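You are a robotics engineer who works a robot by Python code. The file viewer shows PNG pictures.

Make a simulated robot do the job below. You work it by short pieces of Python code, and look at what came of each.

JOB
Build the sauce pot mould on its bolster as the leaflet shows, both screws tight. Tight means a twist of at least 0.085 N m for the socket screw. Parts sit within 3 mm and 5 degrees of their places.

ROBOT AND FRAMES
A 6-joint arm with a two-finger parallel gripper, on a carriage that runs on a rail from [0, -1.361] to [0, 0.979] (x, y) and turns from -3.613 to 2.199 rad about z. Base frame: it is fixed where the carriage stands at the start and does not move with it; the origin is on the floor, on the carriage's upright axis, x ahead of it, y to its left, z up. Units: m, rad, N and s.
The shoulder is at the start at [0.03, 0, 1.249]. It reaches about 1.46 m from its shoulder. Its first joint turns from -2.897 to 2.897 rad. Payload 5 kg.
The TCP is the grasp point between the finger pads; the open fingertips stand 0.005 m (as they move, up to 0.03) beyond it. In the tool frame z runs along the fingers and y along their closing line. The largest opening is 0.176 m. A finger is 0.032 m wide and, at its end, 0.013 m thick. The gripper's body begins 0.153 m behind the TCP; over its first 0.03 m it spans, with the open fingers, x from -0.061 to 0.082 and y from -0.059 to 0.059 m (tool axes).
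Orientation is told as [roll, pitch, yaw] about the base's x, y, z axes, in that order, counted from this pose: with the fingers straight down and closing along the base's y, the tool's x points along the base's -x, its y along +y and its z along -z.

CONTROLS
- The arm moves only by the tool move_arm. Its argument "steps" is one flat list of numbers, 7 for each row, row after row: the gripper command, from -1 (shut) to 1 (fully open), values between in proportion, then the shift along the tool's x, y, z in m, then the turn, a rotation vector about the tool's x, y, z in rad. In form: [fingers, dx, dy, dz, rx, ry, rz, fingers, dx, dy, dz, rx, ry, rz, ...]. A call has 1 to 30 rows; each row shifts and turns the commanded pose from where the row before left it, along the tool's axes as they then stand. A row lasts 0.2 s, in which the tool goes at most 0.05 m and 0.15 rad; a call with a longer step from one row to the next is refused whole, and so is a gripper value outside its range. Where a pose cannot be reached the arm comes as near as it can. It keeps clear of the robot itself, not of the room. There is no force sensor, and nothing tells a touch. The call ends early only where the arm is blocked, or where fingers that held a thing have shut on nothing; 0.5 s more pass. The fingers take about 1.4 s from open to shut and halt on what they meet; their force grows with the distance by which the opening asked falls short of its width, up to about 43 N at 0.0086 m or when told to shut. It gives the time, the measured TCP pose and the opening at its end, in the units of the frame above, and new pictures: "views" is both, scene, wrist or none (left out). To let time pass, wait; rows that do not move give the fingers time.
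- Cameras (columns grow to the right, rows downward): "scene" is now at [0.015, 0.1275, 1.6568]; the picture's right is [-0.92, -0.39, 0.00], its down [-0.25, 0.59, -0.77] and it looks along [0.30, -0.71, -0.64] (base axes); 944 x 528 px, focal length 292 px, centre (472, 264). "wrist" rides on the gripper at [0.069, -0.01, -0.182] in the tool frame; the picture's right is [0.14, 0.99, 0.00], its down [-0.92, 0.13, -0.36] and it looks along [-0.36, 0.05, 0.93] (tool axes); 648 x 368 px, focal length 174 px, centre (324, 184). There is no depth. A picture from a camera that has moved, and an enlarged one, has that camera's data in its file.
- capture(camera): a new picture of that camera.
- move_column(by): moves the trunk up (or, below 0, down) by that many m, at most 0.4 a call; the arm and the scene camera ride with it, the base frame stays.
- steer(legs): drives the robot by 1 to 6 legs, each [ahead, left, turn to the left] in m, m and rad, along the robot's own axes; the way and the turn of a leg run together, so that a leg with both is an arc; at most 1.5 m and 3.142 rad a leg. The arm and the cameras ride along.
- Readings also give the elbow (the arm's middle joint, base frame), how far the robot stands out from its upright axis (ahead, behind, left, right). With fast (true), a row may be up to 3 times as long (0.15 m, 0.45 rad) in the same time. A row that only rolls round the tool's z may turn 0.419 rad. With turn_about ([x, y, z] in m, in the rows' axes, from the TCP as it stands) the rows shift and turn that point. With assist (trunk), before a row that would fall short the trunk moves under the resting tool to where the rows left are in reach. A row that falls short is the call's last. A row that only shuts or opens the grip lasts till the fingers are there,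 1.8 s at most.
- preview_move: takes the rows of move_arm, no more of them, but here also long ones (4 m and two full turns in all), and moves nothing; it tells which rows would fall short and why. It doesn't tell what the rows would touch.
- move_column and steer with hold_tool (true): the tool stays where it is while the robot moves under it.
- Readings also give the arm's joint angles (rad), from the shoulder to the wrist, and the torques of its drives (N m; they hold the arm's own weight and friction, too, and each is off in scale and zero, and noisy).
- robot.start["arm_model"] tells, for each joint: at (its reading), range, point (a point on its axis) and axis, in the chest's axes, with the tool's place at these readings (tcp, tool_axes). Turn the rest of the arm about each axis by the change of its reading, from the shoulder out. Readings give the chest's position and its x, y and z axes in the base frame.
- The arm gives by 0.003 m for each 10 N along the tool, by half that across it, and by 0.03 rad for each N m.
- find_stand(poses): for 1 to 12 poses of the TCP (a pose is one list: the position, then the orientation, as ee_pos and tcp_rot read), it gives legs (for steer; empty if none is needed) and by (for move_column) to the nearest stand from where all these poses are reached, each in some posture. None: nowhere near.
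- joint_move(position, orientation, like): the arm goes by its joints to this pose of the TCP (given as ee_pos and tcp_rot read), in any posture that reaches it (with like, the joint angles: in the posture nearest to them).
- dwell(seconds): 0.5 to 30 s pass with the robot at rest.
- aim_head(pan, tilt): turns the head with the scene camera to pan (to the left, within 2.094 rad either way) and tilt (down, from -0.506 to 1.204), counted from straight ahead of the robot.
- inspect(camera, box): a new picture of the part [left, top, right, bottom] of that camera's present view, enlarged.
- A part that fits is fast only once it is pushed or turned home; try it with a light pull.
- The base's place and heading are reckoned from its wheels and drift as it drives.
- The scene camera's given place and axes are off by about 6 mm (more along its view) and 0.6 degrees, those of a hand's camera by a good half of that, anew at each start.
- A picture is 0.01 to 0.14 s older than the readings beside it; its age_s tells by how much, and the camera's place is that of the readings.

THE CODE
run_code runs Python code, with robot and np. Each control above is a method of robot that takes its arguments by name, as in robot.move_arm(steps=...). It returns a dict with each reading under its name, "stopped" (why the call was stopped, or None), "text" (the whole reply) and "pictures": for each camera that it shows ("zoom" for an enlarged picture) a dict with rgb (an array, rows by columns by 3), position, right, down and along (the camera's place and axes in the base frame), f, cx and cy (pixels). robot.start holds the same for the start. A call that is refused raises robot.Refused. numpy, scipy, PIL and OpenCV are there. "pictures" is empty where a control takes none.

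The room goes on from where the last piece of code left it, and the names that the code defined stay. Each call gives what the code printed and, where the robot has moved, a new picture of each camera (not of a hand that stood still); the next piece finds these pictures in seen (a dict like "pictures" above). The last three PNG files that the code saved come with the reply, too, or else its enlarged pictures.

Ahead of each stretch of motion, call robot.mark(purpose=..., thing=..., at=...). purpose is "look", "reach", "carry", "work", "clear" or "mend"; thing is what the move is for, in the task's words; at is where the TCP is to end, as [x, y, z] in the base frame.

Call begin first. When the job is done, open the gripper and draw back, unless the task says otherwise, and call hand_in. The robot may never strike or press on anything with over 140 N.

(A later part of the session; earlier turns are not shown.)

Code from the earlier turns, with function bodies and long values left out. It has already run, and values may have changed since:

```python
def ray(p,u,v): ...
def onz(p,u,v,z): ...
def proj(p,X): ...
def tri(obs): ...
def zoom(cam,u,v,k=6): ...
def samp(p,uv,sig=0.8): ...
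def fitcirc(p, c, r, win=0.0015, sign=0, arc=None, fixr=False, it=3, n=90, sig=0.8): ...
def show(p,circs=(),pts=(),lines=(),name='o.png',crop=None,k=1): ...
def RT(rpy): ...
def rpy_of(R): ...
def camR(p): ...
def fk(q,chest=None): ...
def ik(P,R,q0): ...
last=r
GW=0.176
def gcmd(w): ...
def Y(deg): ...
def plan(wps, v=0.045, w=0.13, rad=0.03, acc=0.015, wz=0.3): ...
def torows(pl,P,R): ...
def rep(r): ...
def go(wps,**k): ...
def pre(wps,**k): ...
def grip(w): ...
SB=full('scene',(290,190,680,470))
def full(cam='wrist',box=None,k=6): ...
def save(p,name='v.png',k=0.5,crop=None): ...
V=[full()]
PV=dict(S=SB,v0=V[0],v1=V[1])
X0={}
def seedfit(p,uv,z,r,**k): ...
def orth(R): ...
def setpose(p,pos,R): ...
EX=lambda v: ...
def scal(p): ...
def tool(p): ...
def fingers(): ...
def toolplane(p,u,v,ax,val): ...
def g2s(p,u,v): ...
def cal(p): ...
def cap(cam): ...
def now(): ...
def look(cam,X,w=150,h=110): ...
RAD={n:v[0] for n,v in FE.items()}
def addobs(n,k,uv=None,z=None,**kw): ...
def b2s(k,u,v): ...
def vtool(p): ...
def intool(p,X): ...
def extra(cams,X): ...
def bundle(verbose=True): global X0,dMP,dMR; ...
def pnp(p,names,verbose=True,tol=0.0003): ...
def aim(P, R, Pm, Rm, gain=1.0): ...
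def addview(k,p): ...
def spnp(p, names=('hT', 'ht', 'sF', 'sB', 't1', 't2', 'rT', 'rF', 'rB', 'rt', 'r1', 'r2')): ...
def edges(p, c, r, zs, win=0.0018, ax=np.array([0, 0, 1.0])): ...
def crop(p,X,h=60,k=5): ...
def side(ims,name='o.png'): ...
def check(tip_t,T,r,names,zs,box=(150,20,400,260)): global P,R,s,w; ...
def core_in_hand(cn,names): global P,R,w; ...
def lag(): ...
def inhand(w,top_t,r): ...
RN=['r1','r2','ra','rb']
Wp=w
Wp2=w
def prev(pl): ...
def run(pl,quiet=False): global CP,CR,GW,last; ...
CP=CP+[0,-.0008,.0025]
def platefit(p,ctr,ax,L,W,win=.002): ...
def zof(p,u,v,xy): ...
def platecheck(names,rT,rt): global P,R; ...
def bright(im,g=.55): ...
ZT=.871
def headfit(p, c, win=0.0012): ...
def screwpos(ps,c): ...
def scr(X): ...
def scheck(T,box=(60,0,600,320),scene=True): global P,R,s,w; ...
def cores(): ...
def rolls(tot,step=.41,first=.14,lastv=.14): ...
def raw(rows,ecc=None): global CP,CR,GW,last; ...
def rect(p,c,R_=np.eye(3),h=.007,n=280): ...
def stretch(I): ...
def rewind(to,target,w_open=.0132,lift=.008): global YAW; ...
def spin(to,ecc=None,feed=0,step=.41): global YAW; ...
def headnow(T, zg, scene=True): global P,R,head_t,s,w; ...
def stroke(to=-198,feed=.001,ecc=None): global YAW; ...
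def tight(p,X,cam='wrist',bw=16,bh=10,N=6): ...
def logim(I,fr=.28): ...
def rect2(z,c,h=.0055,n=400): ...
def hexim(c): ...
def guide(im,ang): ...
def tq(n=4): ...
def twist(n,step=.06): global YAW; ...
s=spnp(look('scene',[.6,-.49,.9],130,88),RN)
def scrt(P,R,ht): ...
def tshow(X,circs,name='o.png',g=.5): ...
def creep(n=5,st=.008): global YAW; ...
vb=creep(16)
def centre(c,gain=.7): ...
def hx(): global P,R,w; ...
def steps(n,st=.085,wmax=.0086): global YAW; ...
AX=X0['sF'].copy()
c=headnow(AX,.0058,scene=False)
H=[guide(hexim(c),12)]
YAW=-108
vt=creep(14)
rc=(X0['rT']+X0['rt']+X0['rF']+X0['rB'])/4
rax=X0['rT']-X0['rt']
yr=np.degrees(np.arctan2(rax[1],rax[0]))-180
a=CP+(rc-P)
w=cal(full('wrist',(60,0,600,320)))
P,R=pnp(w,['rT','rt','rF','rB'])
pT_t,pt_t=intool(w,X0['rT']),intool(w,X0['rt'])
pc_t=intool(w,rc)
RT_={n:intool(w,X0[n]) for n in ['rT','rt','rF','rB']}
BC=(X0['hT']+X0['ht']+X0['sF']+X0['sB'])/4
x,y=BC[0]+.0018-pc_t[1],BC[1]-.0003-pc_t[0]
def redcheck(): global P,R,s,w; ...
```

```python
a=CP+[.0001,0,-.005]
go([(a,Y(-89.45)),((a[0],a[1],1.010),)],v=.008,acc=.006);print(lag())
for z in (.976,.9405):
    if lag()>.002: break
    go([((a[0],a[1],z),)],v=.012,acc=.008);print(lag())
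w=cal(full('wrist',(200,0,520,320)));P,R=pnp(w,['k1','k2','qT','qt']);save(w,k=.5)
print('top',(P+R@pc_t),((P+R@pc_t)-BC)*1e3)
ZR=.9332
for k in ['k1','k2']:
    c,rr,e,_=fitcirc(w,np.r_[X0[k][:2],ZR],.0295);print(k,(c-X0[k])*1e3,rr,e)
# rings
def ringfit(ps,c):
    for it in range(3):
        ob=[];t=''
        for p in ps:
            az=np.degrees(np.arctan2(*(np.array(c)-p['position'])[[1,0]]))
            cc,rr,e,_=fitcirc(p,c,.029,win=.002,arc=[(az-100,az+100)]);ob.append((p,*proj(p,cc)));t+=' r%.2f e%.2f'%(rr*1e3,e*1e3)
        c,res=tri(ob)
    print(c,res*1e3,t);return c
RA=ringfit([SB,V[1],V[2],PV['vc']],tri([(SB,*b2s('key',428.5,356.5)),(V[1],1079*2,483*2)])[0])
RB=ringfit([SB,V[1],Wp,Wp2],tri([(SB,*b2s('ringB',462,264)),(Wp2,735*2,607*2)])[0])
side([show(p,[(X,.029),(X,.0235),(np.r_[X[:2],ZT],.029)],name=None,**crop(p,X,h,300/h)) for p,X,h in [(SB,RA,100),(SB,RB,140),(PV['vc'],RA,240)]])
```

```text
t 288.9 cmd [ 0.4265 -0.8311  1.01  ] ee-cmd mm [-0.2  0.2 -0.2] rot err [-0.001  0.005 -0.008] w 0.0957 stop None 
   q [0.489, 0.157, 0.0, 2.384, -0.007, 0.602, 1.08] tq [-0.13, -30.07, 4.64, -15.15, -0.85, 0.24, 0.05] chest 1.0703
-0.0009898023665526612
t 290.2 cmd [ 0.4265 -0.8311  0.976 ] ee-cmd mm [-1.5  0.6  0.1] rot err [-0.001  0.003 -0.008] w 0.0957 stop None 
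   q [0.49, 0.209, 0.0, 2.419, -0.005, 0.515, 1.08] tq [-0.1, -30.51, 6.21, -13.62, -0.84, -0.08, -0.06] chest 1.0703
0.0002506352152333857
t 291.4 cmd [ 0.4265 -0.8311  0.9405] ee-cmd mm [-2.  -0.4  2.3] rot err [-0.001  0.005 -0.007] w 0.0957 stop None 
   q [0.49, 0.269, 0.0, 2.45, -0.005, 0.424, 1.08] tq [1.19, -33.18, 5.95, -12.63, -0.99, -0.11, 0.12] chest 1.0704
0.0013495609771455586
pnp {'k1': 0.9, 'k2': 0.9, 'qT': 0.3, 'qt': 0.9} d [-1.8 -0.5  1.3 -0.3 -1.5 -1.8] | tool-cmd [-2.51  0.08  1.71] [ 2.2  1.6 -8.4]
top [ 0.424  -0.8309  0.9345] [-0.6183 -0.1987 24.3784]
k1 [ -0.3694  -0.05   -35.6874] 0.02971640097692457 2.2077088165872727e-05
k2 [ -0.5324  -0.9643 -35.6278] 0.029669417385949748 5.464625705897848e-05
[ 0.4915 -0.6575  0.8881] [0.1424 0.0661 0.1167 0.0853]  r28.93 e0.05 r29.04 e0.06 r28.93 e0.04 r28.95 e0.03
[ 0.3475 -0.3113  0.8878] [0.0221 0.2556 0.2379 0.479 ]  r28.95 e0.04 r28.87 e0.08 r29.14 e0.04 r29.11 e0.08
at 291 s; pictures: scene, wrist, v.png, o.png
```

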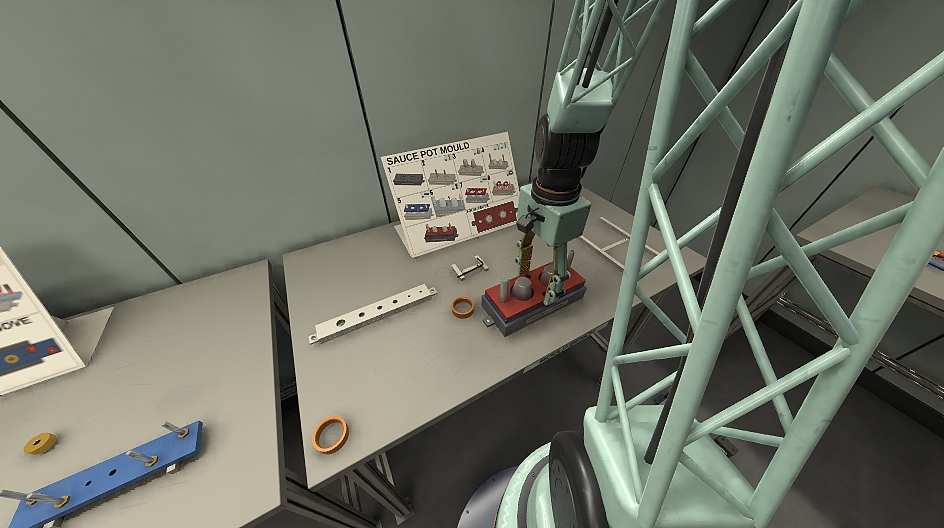

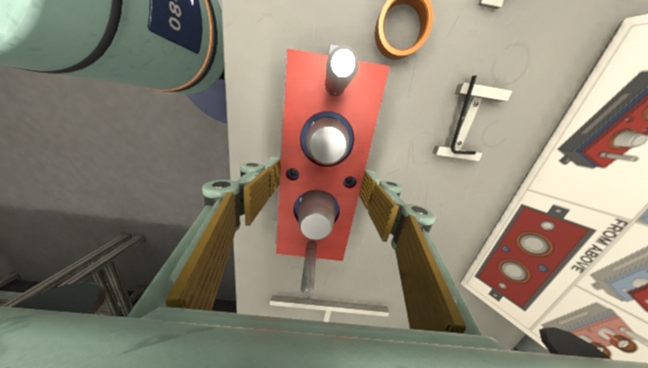

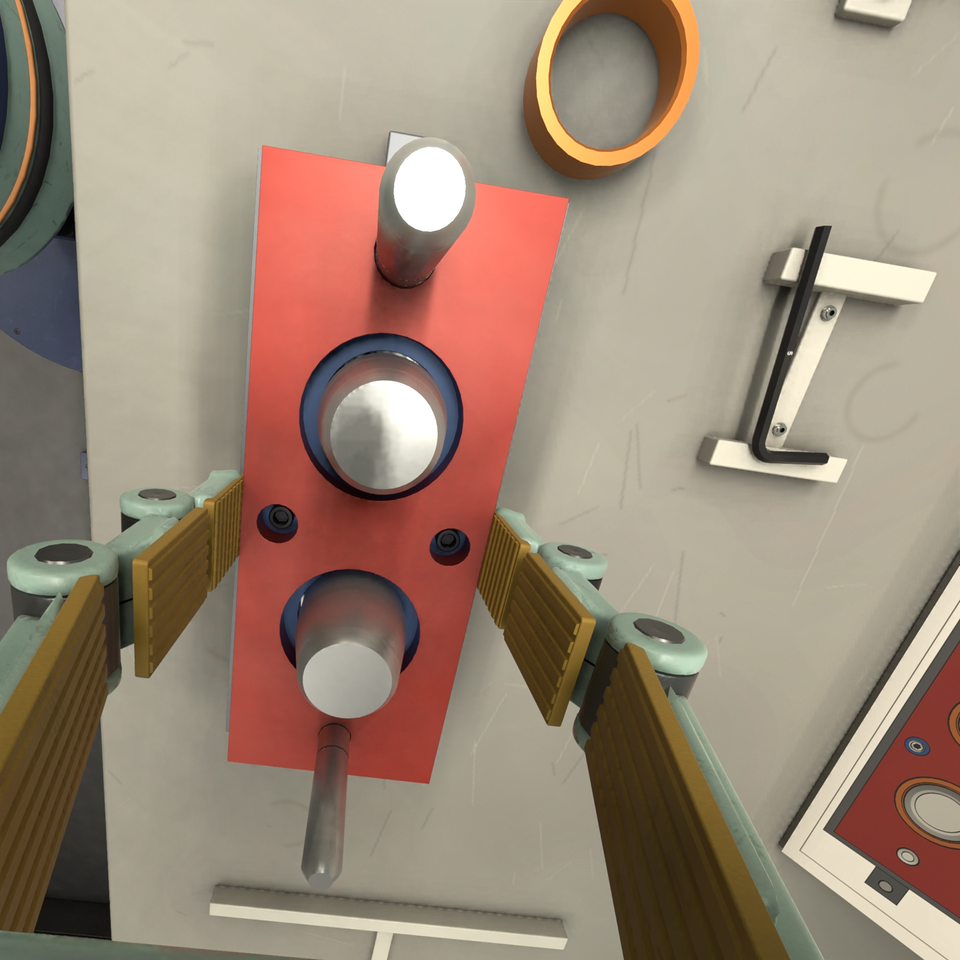

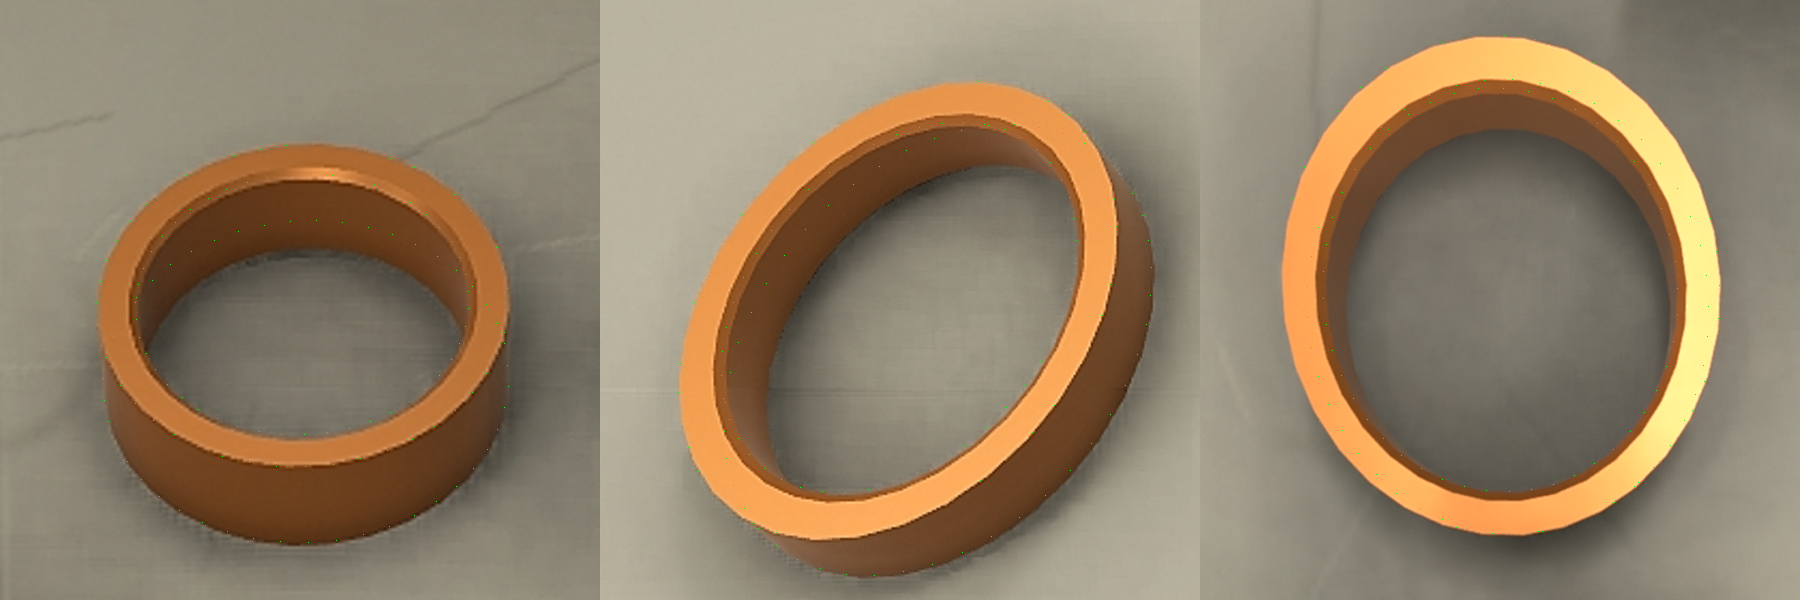

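```python
print(CP,GW)
print({k:np.round(v,4) for k,v in X0.items()})
print(RAD)
w=robot.capture(camera='wrist')['pictures']['wrist']
s=robot.capture(camera='scene')['pictures']['scene']
from PIL import Image
Image.fromarray(w['rgb']).resize((1296,736)).save('w.png')
Image.fromarray(s['rgb']).save('s.png')
```

```text
[ 0.4265 -0.8311  0.9405] 0.0
{'hT': array([ 0.4247, -0.7328,  0.9102]), 'ht': array([ 0.4245, -0.9287,  0.9102]), 'sF': array([ 0.3906, -0.8307,  0.9101]), 'sB': array([ 0.4586, -0.8307,  0.9102]), 't1': array([ 0.4247, -0.7867,  0.902 ]), 't2': array([ 0.4246, -0.8747,  0.902 ]), 'r2': array([ 0.5847, -0.5808,  0.8903]), 'tubeB': array([ 0.5846, -0.5109,  0.9464]), 'c1': array([ 0.4679, -0.5637,  0.9371]), 'c2': array([ 0.5024, -0.4393,  0.9371]), 'rT': array([ 0.6469, -0.8546,  0.8822]), 'rt': array([ 0.546 , -1.0226,  0.8821]), 'rF': array([ 0.5673, -0.9211,  0.8821]), 'rB': array([ 0.6256, -0.9562,  0.8822]), 'bT': array([ 0.6361, -1.2807,  0.8963]), 'bt': array([ 0.4654, -1.1845,  0.8963]), 'b1': array([ 0.5674, -1.203 ,  0.8963]), 'b2': array([ 0.5341, -1.2622,  0.8963]), 'ringA': array([ 0.4938, -0.6579,  0.8833]), 'ringB': array([ 0.3485, -0.3082,  0.8833]), 'kL1': array([ 0.5576, -0.7404,  1.0192]), 'kR1': array([ 0.4989, -0.6819,  1.0195]), 'kL2': array([ 0.5584, -0.741 ,  1.0705]), 'kR2': array([ 0.4985, -0.6811,  1.0703]), 'r1': array([ 0.5847, -0.5489,  0.8903]), 'tubeA': array([ 0.5847, -0.4709,  0.9464]), 'pT': array([ 0.5847, -0.3759,  1.0034]), 'pt': array([ 0.5846, -0.4258,  1.0032]), 'rc': array([ 0.6081, -0.6   ,  0.8855]), 'tube2': array([ 0.4251, -0.8745,  0.9461]), 'tube1': array([ 0.4252, -0.7863,  0.9461]), 'rb': array([ 0.5847, -0.5109,  0.8904]), 'ra': array([ 0.5848, -0.4709,  0.8904]), 'k1': array([ 0.4243, -0.7871,  0.9689]),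 'k2': array([ 0.4246, -0.8748,  0.9688]), 'qT': array([ 0.4242, -0.7326,  1.0048]), 'qt': array([ 0.4239, -0.9289,  1.0049]), 'pF': array([ 0.3903, -0.8305,  0.9216]), 'pB': array([ 0.4583, -0.8308,  0.9218]), 'rP': array([ 0.5848, -0.3758,  0.8903])}
{'hT': np.float64(0.010089168677071806), 'ht': np.float64(0.007093849060895263), 'sF': np.float64(0.0029948538397590718), 'sB': np.float64(0.0031069756633892594), 't1': np.float64(0.006320795766410185), 't2': np.float64(0.006253364353931695), 'r2': np.float64(0.0033782049033420245), 'tubeB': np.float64(0.0037411417436839954), 'c1': np.float64(0.015965902995657436), 'c2': np.float64(0.01605553412675738), 'rT': np.float64(0.010408329524015953), 'rt': np.float64(0.007370892319737021), 'rF': np.float64(0.007958438912339452), 'rB': np.float64(0.007931979026373758), 'bT': np.float64(0.010325345364370372), 'bt': np.float64(0.007376696939829356), 'b1': np.float64(0.0033643205575237213), 'b2': np.float64(0.003385812650596686), 'ringA': 0.0275, 'ringB': 0.0275, 'r1': np.float64(0.0033618924457967892), 'tubeA': np.float64(0.0037084120291203957), 'pT': np.float64(0.007140548177211399), 'pt': np.float64(0.00416756619852106), 'tube2': np.float64(0.0037411417436839954), 'tube1': np.float64(0.0037411417436839954), 'rb': np.float64(0.006496135809908593), 'ra': np.float64(0.006496206448741425), 'k1': 0.01605, 'k2': 0.01605, 'qT': np.float64(0.007140548177211399), 'qt': np.float64(0.00416756619852106), 'pF': 0.00345, 'pB': 0.00345, 'rP': np.float64(0.010399780043178555)}
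at 291 s; pictures: w.png, s.png
```

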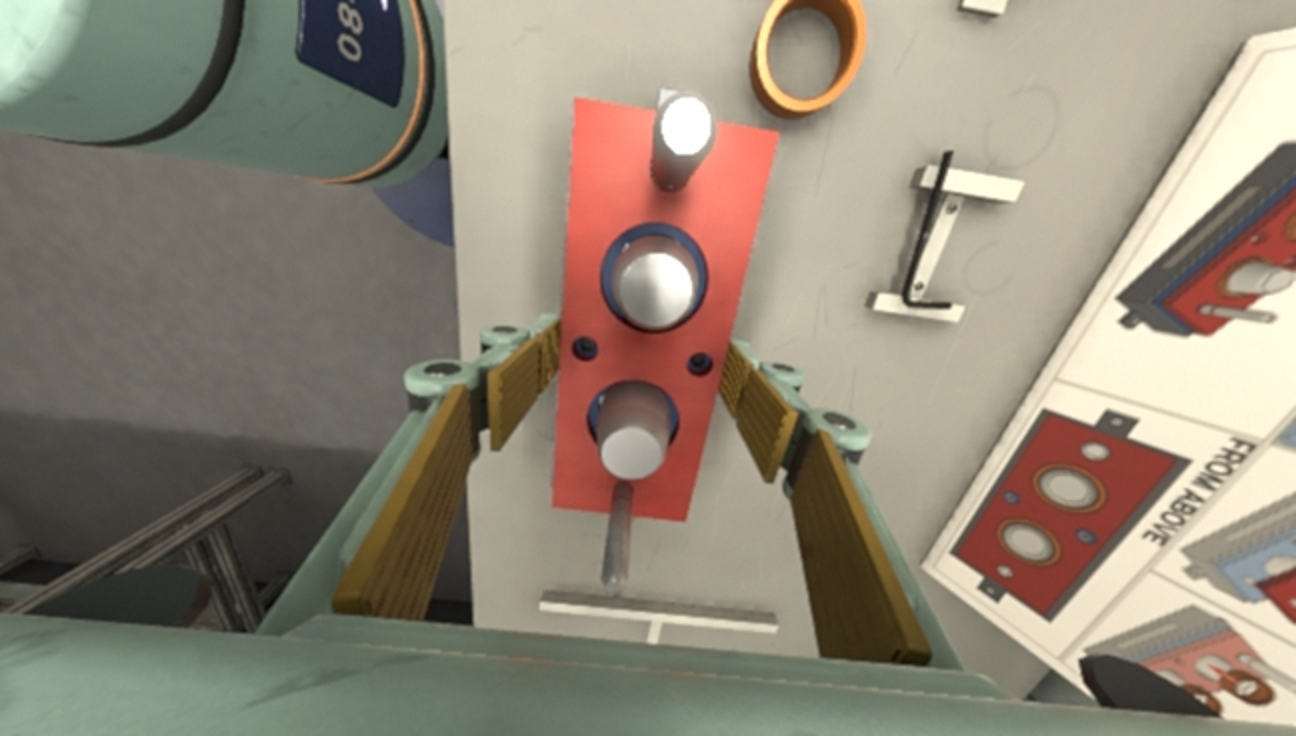

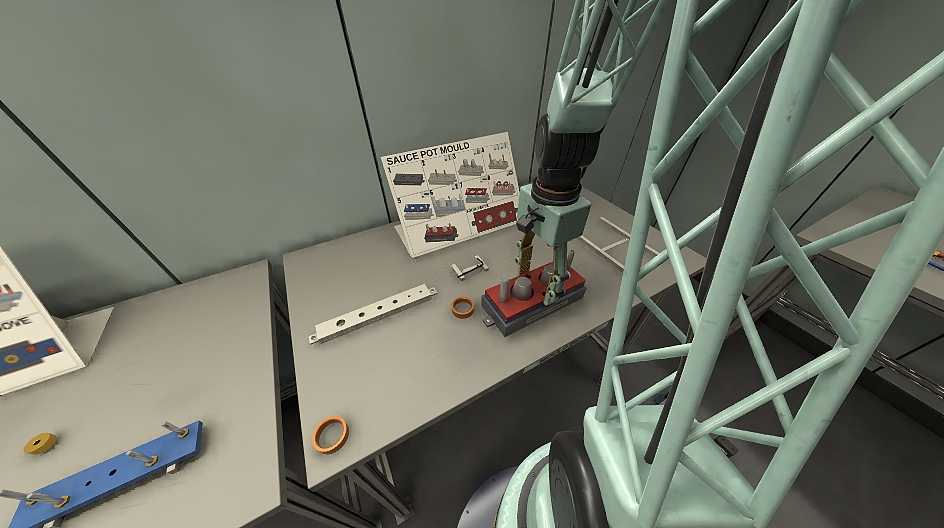

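```python
L=full('scene',(455,145,525,240));save(L,'L.png',2)
a=look('scene',RA,50,40);b=look('scene',RB,60,50)
save(a,'a.png',2.5);save(b,'b.png',2.5)
```

```text
at 291 s; pictures: L.png, a.png, b.png
```

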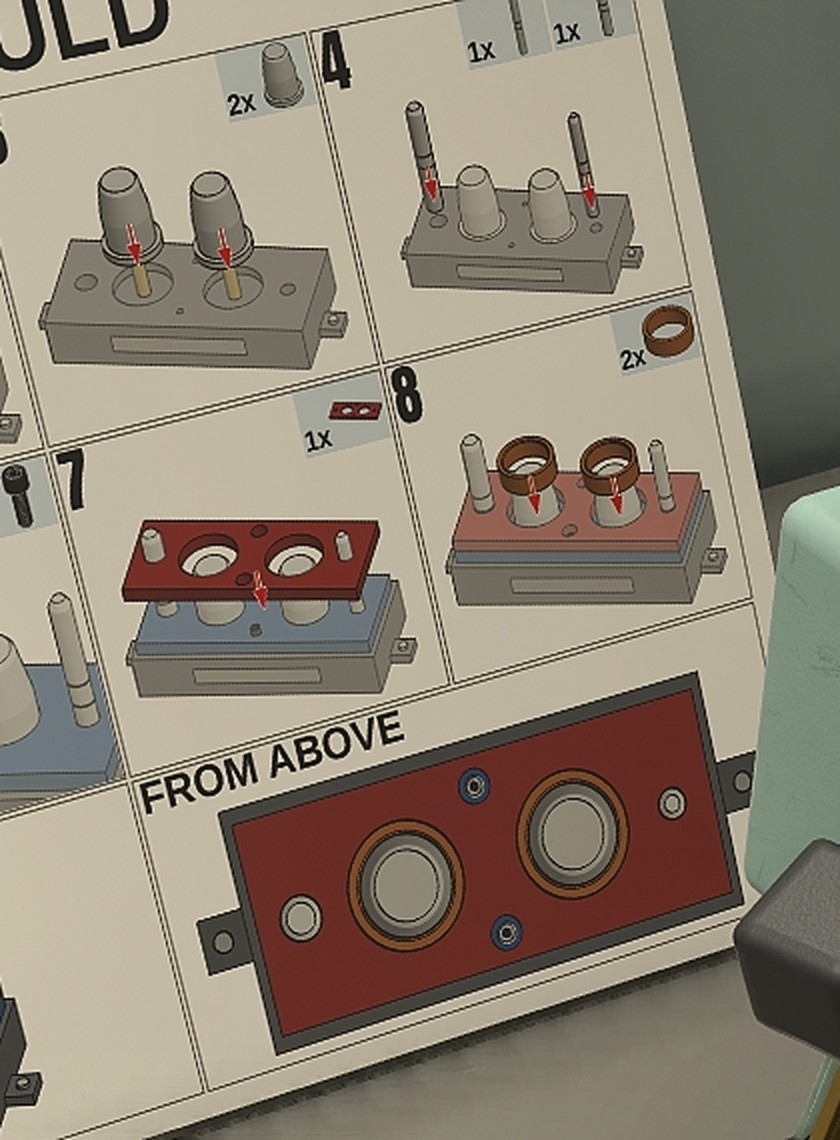

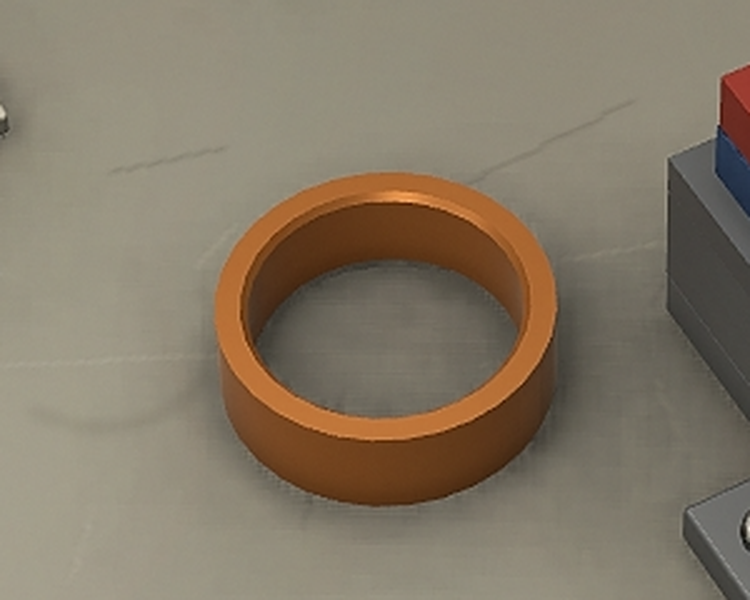

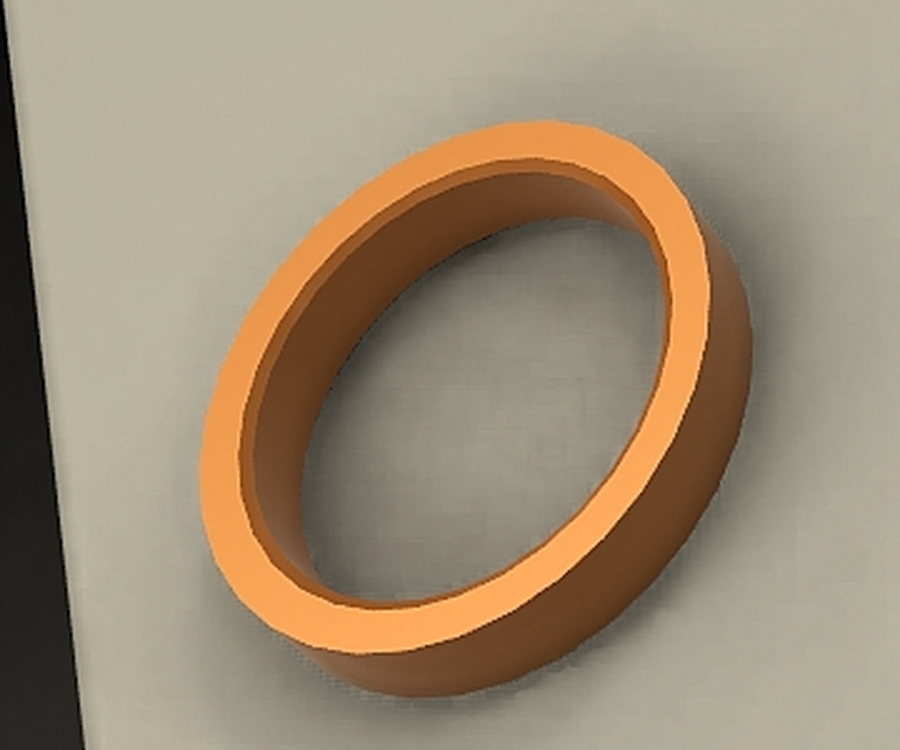

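```python
w=full('wrist',(250,0,460,300));P,R=pnp(w,['k1','k2','qT','qt'])
s=spnp(full('scene',(310,250,600,360)),RN+['k1','k2','qT'])
c=ringfit([w,s],RA)
for p in (w,s):
    az=np.degrees(np.arctan2(*(np.array(c)-p['position'])[[1,0]]))
    for z in (0.887,0.889,0.891):
        cc=c.copy();cc[2]=z
        t=fitcirc(p,cc,.029,win=.002,arc=[(az-100,az+100)] if p is s else [(az+60,az+300)])
        print(p['cam'],z,t[0].round(4),round(t[1]*1e3,2),round(t[2]*1e3,3))
    cc=c.copy();cc[2]=ZT
    t=fitcirc(p,cc,.029,win=.002,arc=[(az+110,az+250)]);print(' bottom',t[0].round(4),round(t[1]*1e3,2),round(t[2]*1e3,3))
save(w,'w.png',.7)
print(s['position'],w['position'])
```

```text
pnp {'k1': 0.9, 'k2': 0.5, 'qT': 0.3} d [-1.6 -0.6  1.2  0.  -0.3 -0.5] | tool-cmd [-2.45  0.12  1.62] [ 2.5  2.8 -7.1]
scene shift [ 0.34 -0.5 ] 6
[ 0.4908 -0.6574  0.8888] [0.2975 0.2975]  r28.90 e0.03 r28.90 e0.06
wrist 0.887 [ 0.4911 -0.6568  0.887 ] 29.1 0.029
wrist 0.889 [ 0.4905 -0.6577  0.889 ] 28.86 0.029
wrist 0.891 [ 0.4898 -0.6586  0.891 ] 28.62 0.028
 bottom [ 0.4905 -0.6576  0.871 ] 28.83 0.037
scene 0.887 [ 0.4924 -0.6579  0.887 ] 28.99 0.056
scene 0.889 [ 0.4909 -0.6572  0.889 ] 28.89 0.056
scene 0.891 [ 0.4895 -0.6565  0.891 ] 28.79 0.055
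 bottom [ 0.4911 -0.6573  0.871 ] 28.85 0.053
[ 0.0654 -0.4548  1.4678] [ 0.4175 -0.7633  1.1275]
at 291 s; pictures: w.png
```

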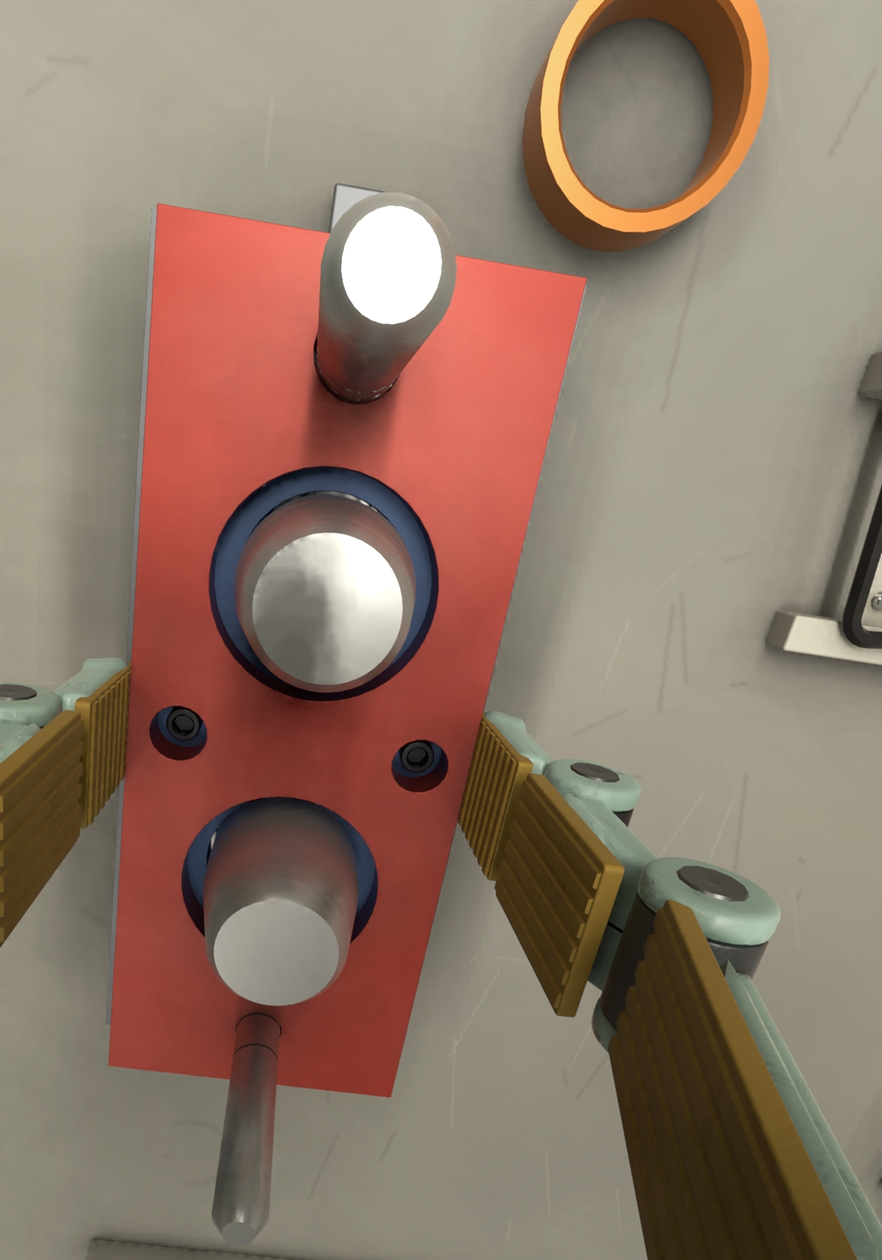

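```python
RA=np.array([0.4908,-0.6574,0.889])
robot.mark(purpose='clear',thing='red plate',at=[0.4265,-0.80,0.99])
grip(.110)
robot.mark(purpose='reach',thing='first orange ring',at=[0.4925,-0.657,0.902])
go([((0.4265,-0.829,0.985),),((0.431,-0.715,1.025),None,.108),((0.4925,-0.657,0.99),Y(-89.5),.085),((0.4925,-0.657,0.925),None,.074)])
w=full('wrist',(215,0,470,300));P,R=pnp(w,['qT','k1']+RN+['rP']);print(P,last['ee_pos'])
t=fitcirc(w,RA,.0289,win=.002,arc=[(160,380)]);print(t[0],t[1],t[2],intool(w,t[0]))
save(w,'w.png',.6)
```

```text
t 292.1 cmd [ 0.4265 -0.8311  0.9405] ee-cmd mm [-2.3 -0.3  0.8] rot err [-0.001  0.003 -0.008] w 0.1098 stop None 
   q [0.49, 0.271, 0.0, 2.45, -0.007, 0.422, 1.082] tq [0.02, -32.96, 4.75, -10.03, -0.7, -0.01, -0.06] chest 1.0703
t 294.6 cmd [ 0.4925 -0.657   0.925 ] ee-cmd mm [-1.3 -0.9 -0.8] rot err [-0.001 -0.    -0.009] w 0.0754 stop None 
   q [0.082, 0.312, 0.0, 2.438, -0.005, 0.391, 1.491] tq [-0.16, -33.44, 6.3, -8.87, -0.6, 0.04, -0.26] chest 1.0703
pnp {'k1': 0.2, 'r1': 0.2, 'r2': 0.3, 'rb': 0.2} d [-0.9  0.9 -0.3  0.5 -0.8 -1.5] | tool-cmd [-1.19 -0.74 -1.09] [  1.1   0.8 -10.3]
[ 0.4913 -0.6577  0.9239] [0.4912, -0.6579, 0.9242]
[ 0.4914 -0.6572  0.889 ] 0.028865443419111535 3.4280458355056415e-05 [0.0005 0.0001 0.0349]
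at 295 s; pictures: scene, wrist, w.png
```

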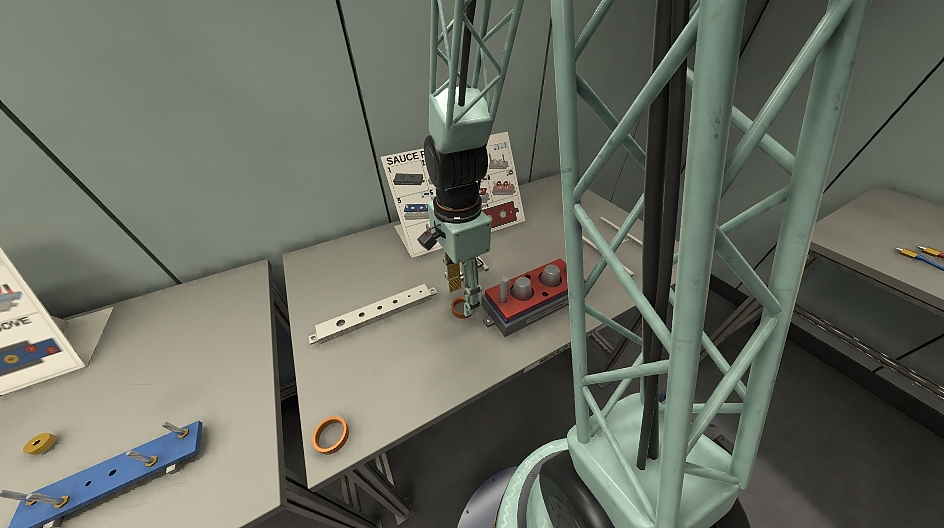

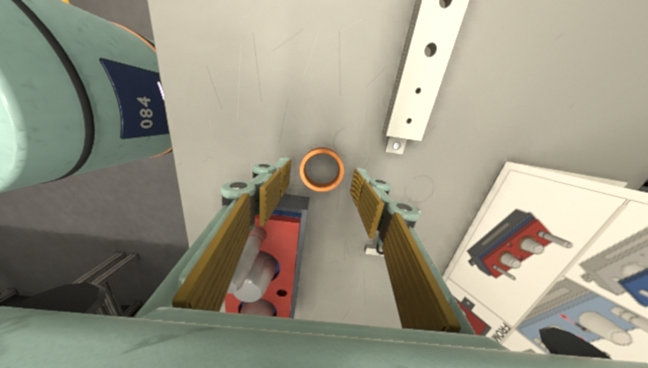

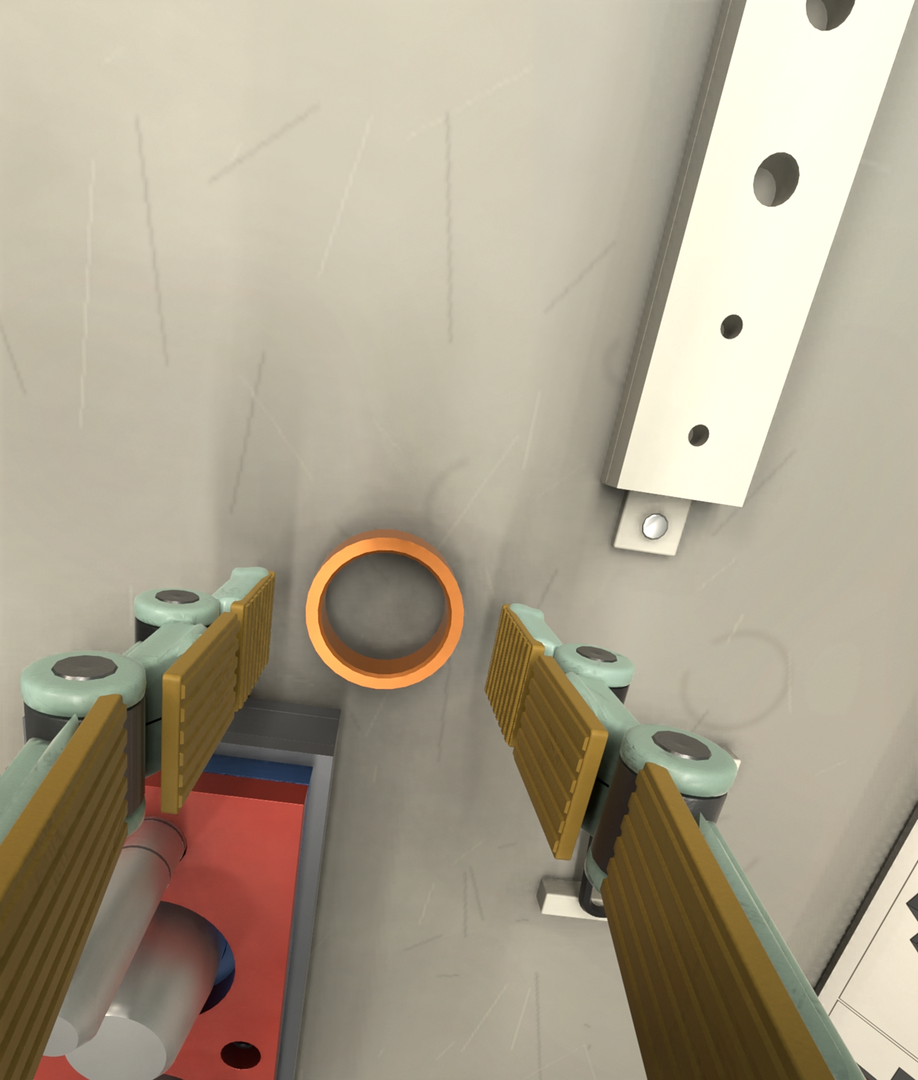

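```python
go([((0.4925,-0.6568,0.9022),None,.070)])
grip(.050)
print(last['text'][:600])
w=full('wrist',(270,60,450,230));P,R=pnp(w,RN);
t=fitcirc(w,RA,.0289,win=.002,arc=[(205,335),(25,50),(130,155)]);print(t[0],t[1],t[2],intool(w,t[0]));RT_A=intool(w,t[0]);wA0=w
save(w,'w.png',1)
a=look('scene',RA,50,40);save(a,'a.png',2.5)
```

```text
t 295.3 cmd [ 0.4925 -0.6568  0.9022] ee-cmd mm [ 0.3 -0.9 -0.5] rot err [-0.001 -0.    -0.009] w 0.0702 stop None 
   q [0.08, 0.353, 0.0, 2.454, -0.005, 0.335, 1.491] tq [0.32, -34.21, 5.92, -8.65, -0.77, -0.07, -0.16] chest 1.0703
t 296.2 cmd [ 0.4925 -0.6568  0.9022] ee-cmd mm [ 0.5 -1.  -0.4] rot err [-0.001  0.001 -0.009] w 0.0577 stop None 
   q [0.08, 0.353, 0.0, 2.452, -0.005, 0.337, 1.492] tq [0.69, -33.22, 6.14, -9.94, -0.82, 0.11, -0.11] chest 1.0703
t: 296.2
ee_pos: [0.493, -0.6578, 0.9018]
tcp_rot: [-0.001, -0.001, -1.571]
width: 0.0577
joint angles: [0.08, 0.353, 0.0, 2.452, -0.005, 0.337, 1.492]
joint torques: [0.69, -33.22, 6.14, -9.94, -0.82, 0.11, -0.11]
elbow: [0.2967, -0.6423, 1.6652]
joints allow a turn about the tool's z of: [1.396, -4.538]
trunk travel left (down, up): [-0.036, 0.314]
robot x, y, heading: [-0.0002, -0.6162, -0.001]
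stands out: [0.552, 0.247, 1.828, 0.973]
chest position: [-0.0005, -0.6187, 1.0703]
chest axes: [[1.0, -0.0031, 0.0], [0.0031, 1.0, 0.0], [0.0, 0.0, 1.0]]
head pan, tilt: [-0.499, 0.752]
pnp {'r1': 0.1, 'r2': 0.1} d [-0.1 -0.1  0.4 -0.  -0.   0. ] | tool-cmd [-0.44 -0.7   0.4 ] [  0.8   1.3 -10. ]
[ 0.492  -0.6573  0.889 ] 0.028904064694238844 3.19889020565841e-05 [ 0.0002 -0.0001  0.0136]
at 296 s; pictures: scene, wrist, w.png, a.png
```

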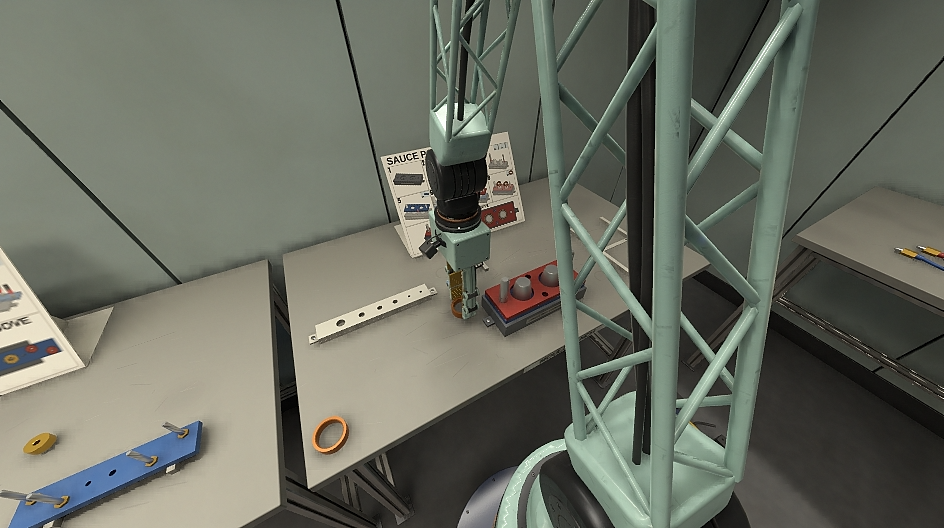

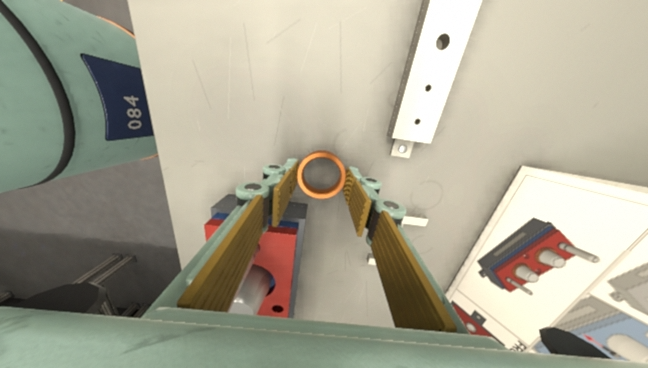

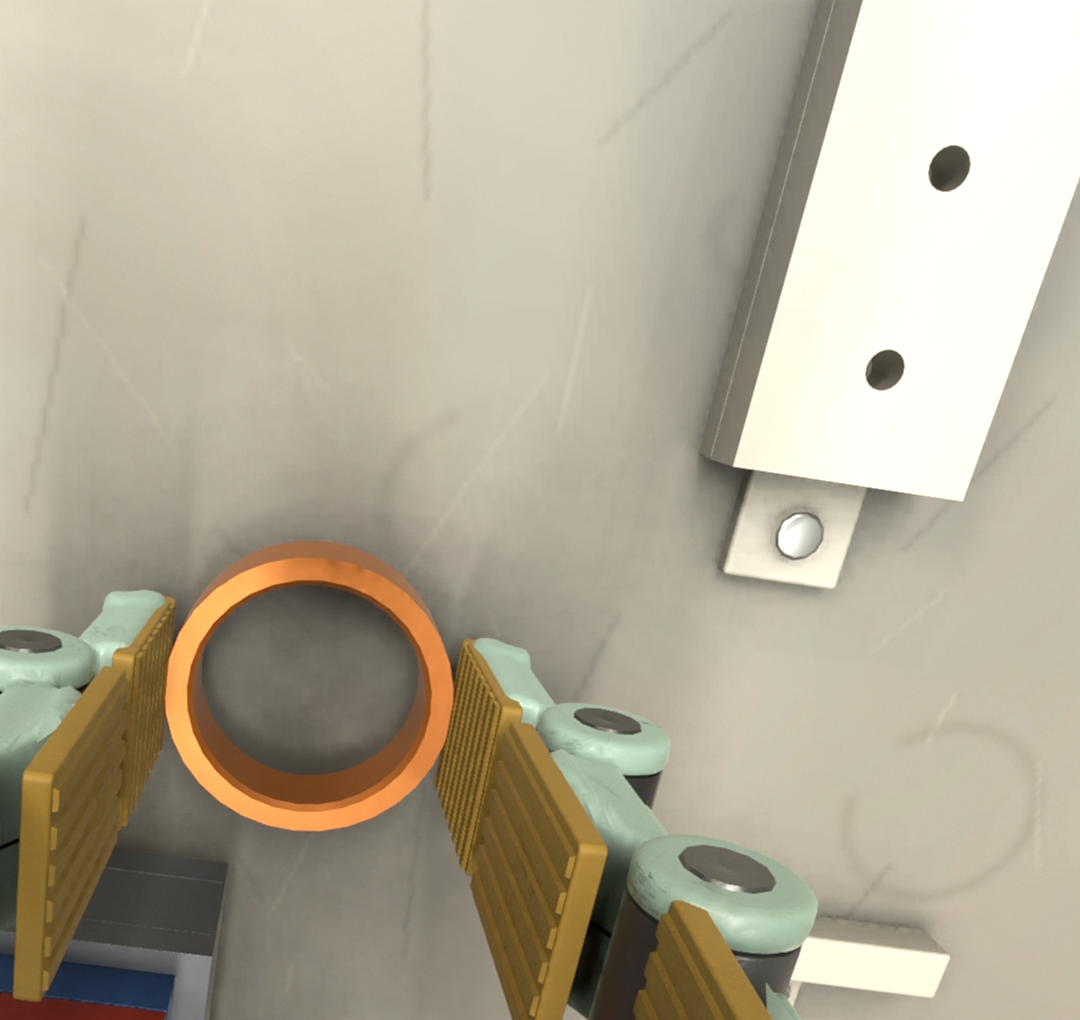

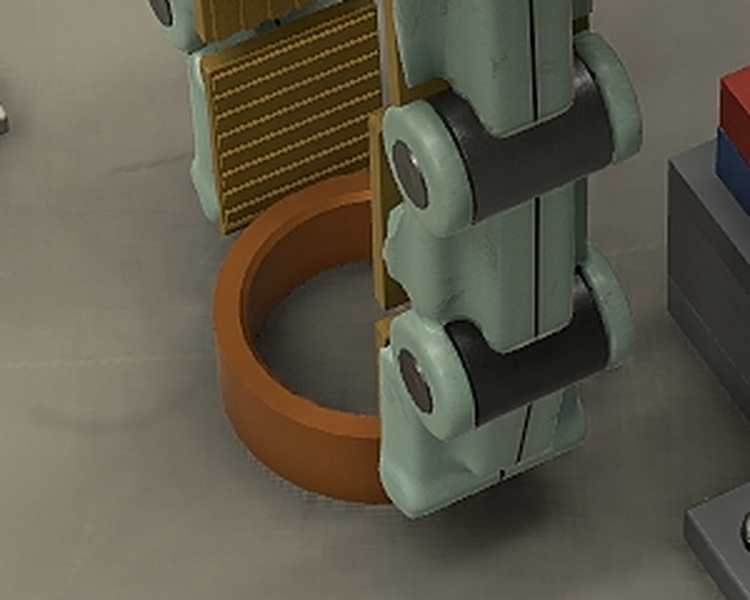

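```python
robot.mark(purpose='carry',thing='first orange ring',at=[0.4255,-0.875,0.953])
go([((0.4925,-0.658,0.985),),((0.487,-0.76,1.025),),((0.4255,-0.8752,1.028),),((0.4255,-0.8752,0.983),)],v=.04,rad=.022)
w=full('wrist',(250,40,420,260));P,R=pnp(w,['k1','k2','qT','qt']);print(P)
Xr=P+R@RT_A
t=fitcirc(w,Xr,.0289,win=.002,arc=[(205,335),(25,50),(130,155)]);print(t[0],t[1],t[2],intool(w,t[0]))
h1=fitcirc(w,[.424,-.787,.9337],.0295,win=.002);print('hole1',h1[:3])
save(w,'w.png',.8)
a=look('scene',(.424,-.86,.95),70,60);save(a,'a.png',2.5)
```

```text
t 299.0 cmd [ 0.4255 -0.8752  0.983 ] ee-cmd mm [-1.9 -0.1  0.6] rot err [-0.001  0.001 -0.009] w 0.0577 stop None 
   q [0.574, 0.223, 0.0, 2.372, -0.003, 0.548, 0.997] tq [1.26, -31.35, 5.47, -12.4, -0.73, 0.07, -0.11] chest 1.0703
pnp {'k1': 0.2, 'k2': 0.6, 'qt': 0.6} d [-1.4 -0.9  0.9 -0.3 -0.4 -1.6] | tool-cmd [-2.01 -0.27 -0.18] [ -0.    0.9 -10.1]
[ 0.4235 -0.8755  0.9828]
[ 0.4235 -0.8753  0.9692] 0.028883297917052315 2.78462875826814e-05 [ 0.0001 -0.      0.0136]
hole1 (array([ 0.4245, -0.7871,  0.9337]), np.float64(0.029513985898994503), np.float64(3.249735176970997e-05))
at 299 s; pictures: scene, wrist, w.png, a.png
```

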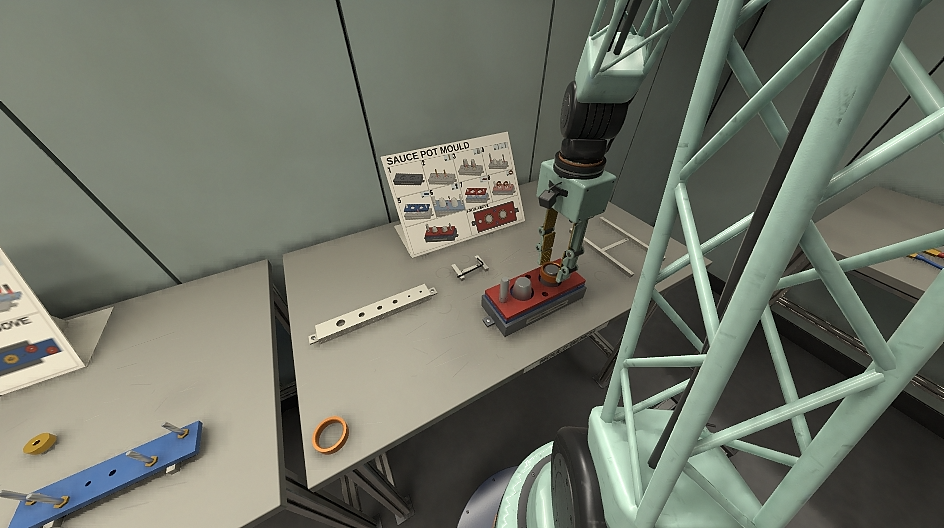

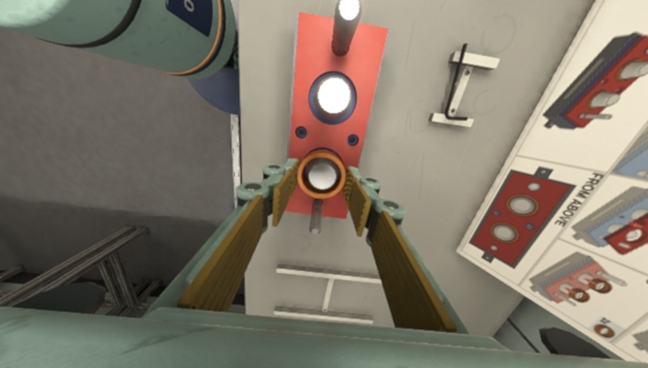

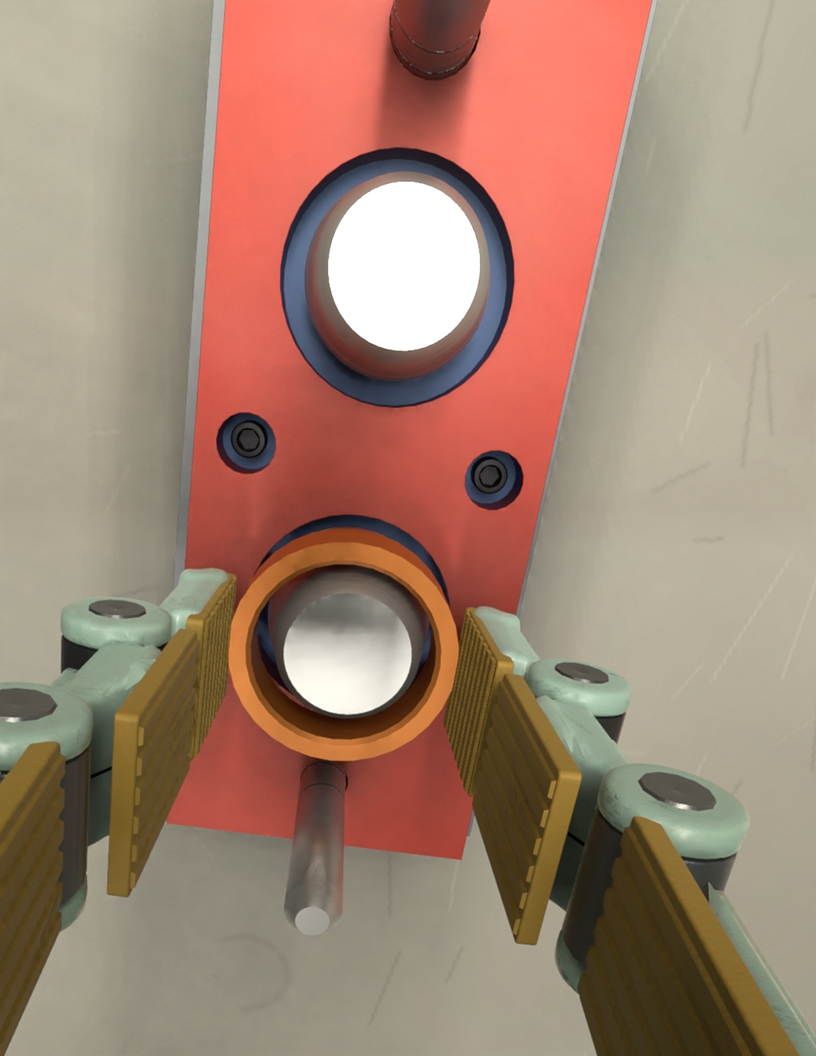

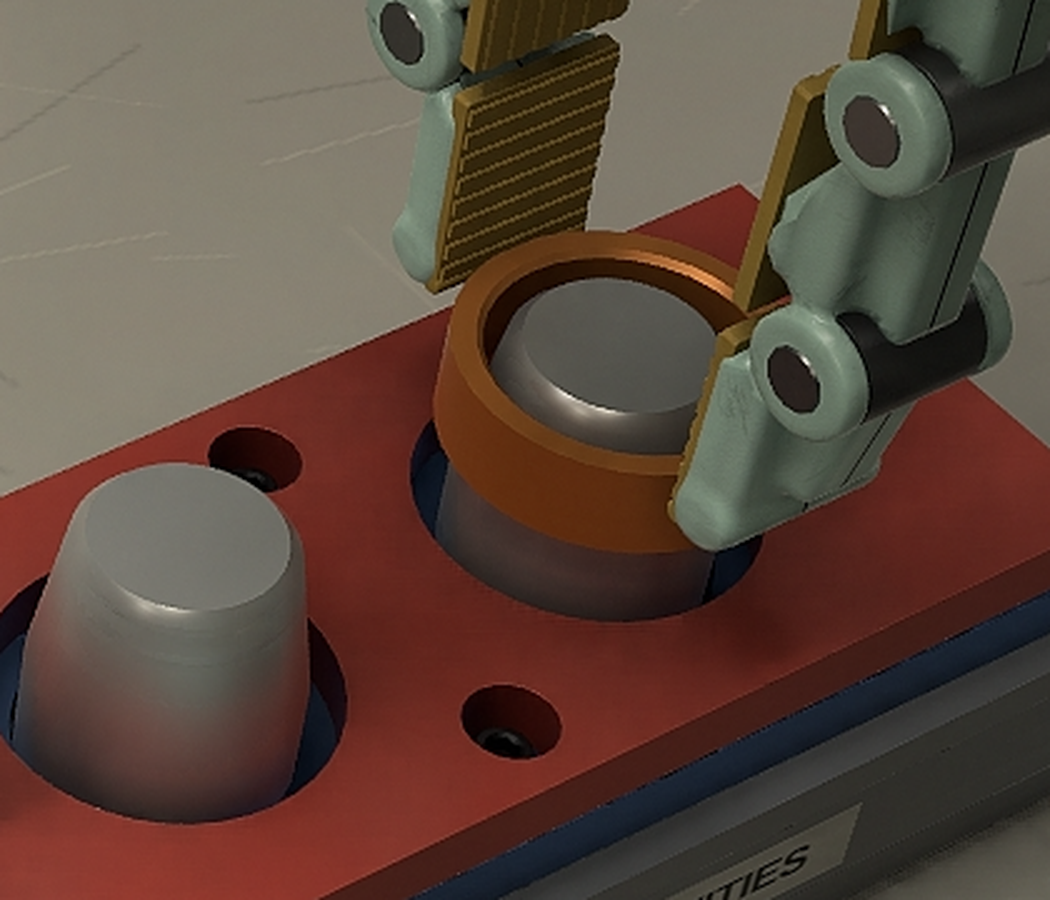

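```python
def rel(w,n,Xr):
    k=fitcirc(w,X0[n],.01605,win=.0012);t=fitcirc(w,Xr,.0289,win=.0015,arc=[(205,335),(25,50),(130,155)])
    print('core',k[0].round(5),k[1],k[2],'\nring',t[0].round(5),t[1],t[2],'intool',intool(w,t[0]))
    for nm,c,r in [('hF',(.3903,-.831,.9337),.008),('hB',(.4583,-.831,.9337),.008),('h1',(.4243,-.787,.9337),.0295)]:
        try:
            h=fitcirc(w,c,r,win=.0012);print(nm,(h[0]*1e3).round(2),round(h[1]*1e3,2),round(h[2]*1e3,3))
        except Exception as e: print(nm,e)
    print('core mm',(k[0]*1e3).round(2),'ring mm',(t[0]*1e3).round(2))
rel(w,'k2',Xr)
h=fitcirc(w,(.4243,-.875,.9337),.0295,win=.0012,arc=[(35,135)],fixr=True);print((h[0]*1e3).round(2),h[2])
```

```text
core [ 0.4245 -0.8749  0.9688] 0.01607373578583173 2.894469298034795e-05 
ring [ 0.4235 -0.8753  0.9692] 0.02888273340266444 2.5336895121607847e-05 intool [ 0.0001 -0.      0.0136]
hF [ 390.44 -831.12  933.7 ] 7.97 0.032
hB [ 458.41 -831.18  933.7 ] 7.97 0.024
h1 [ 424.45 -787.12  933.7 ] 29.51 0.034
core mm [ 424.51 -874.93  968.83] ring mm [ 423.46 -875.33  969.22]
[ 424.39 -875.21  933.7 ] 4.036227527083602e-05
at 299 s; pictures: none, as the robot has not moved
```

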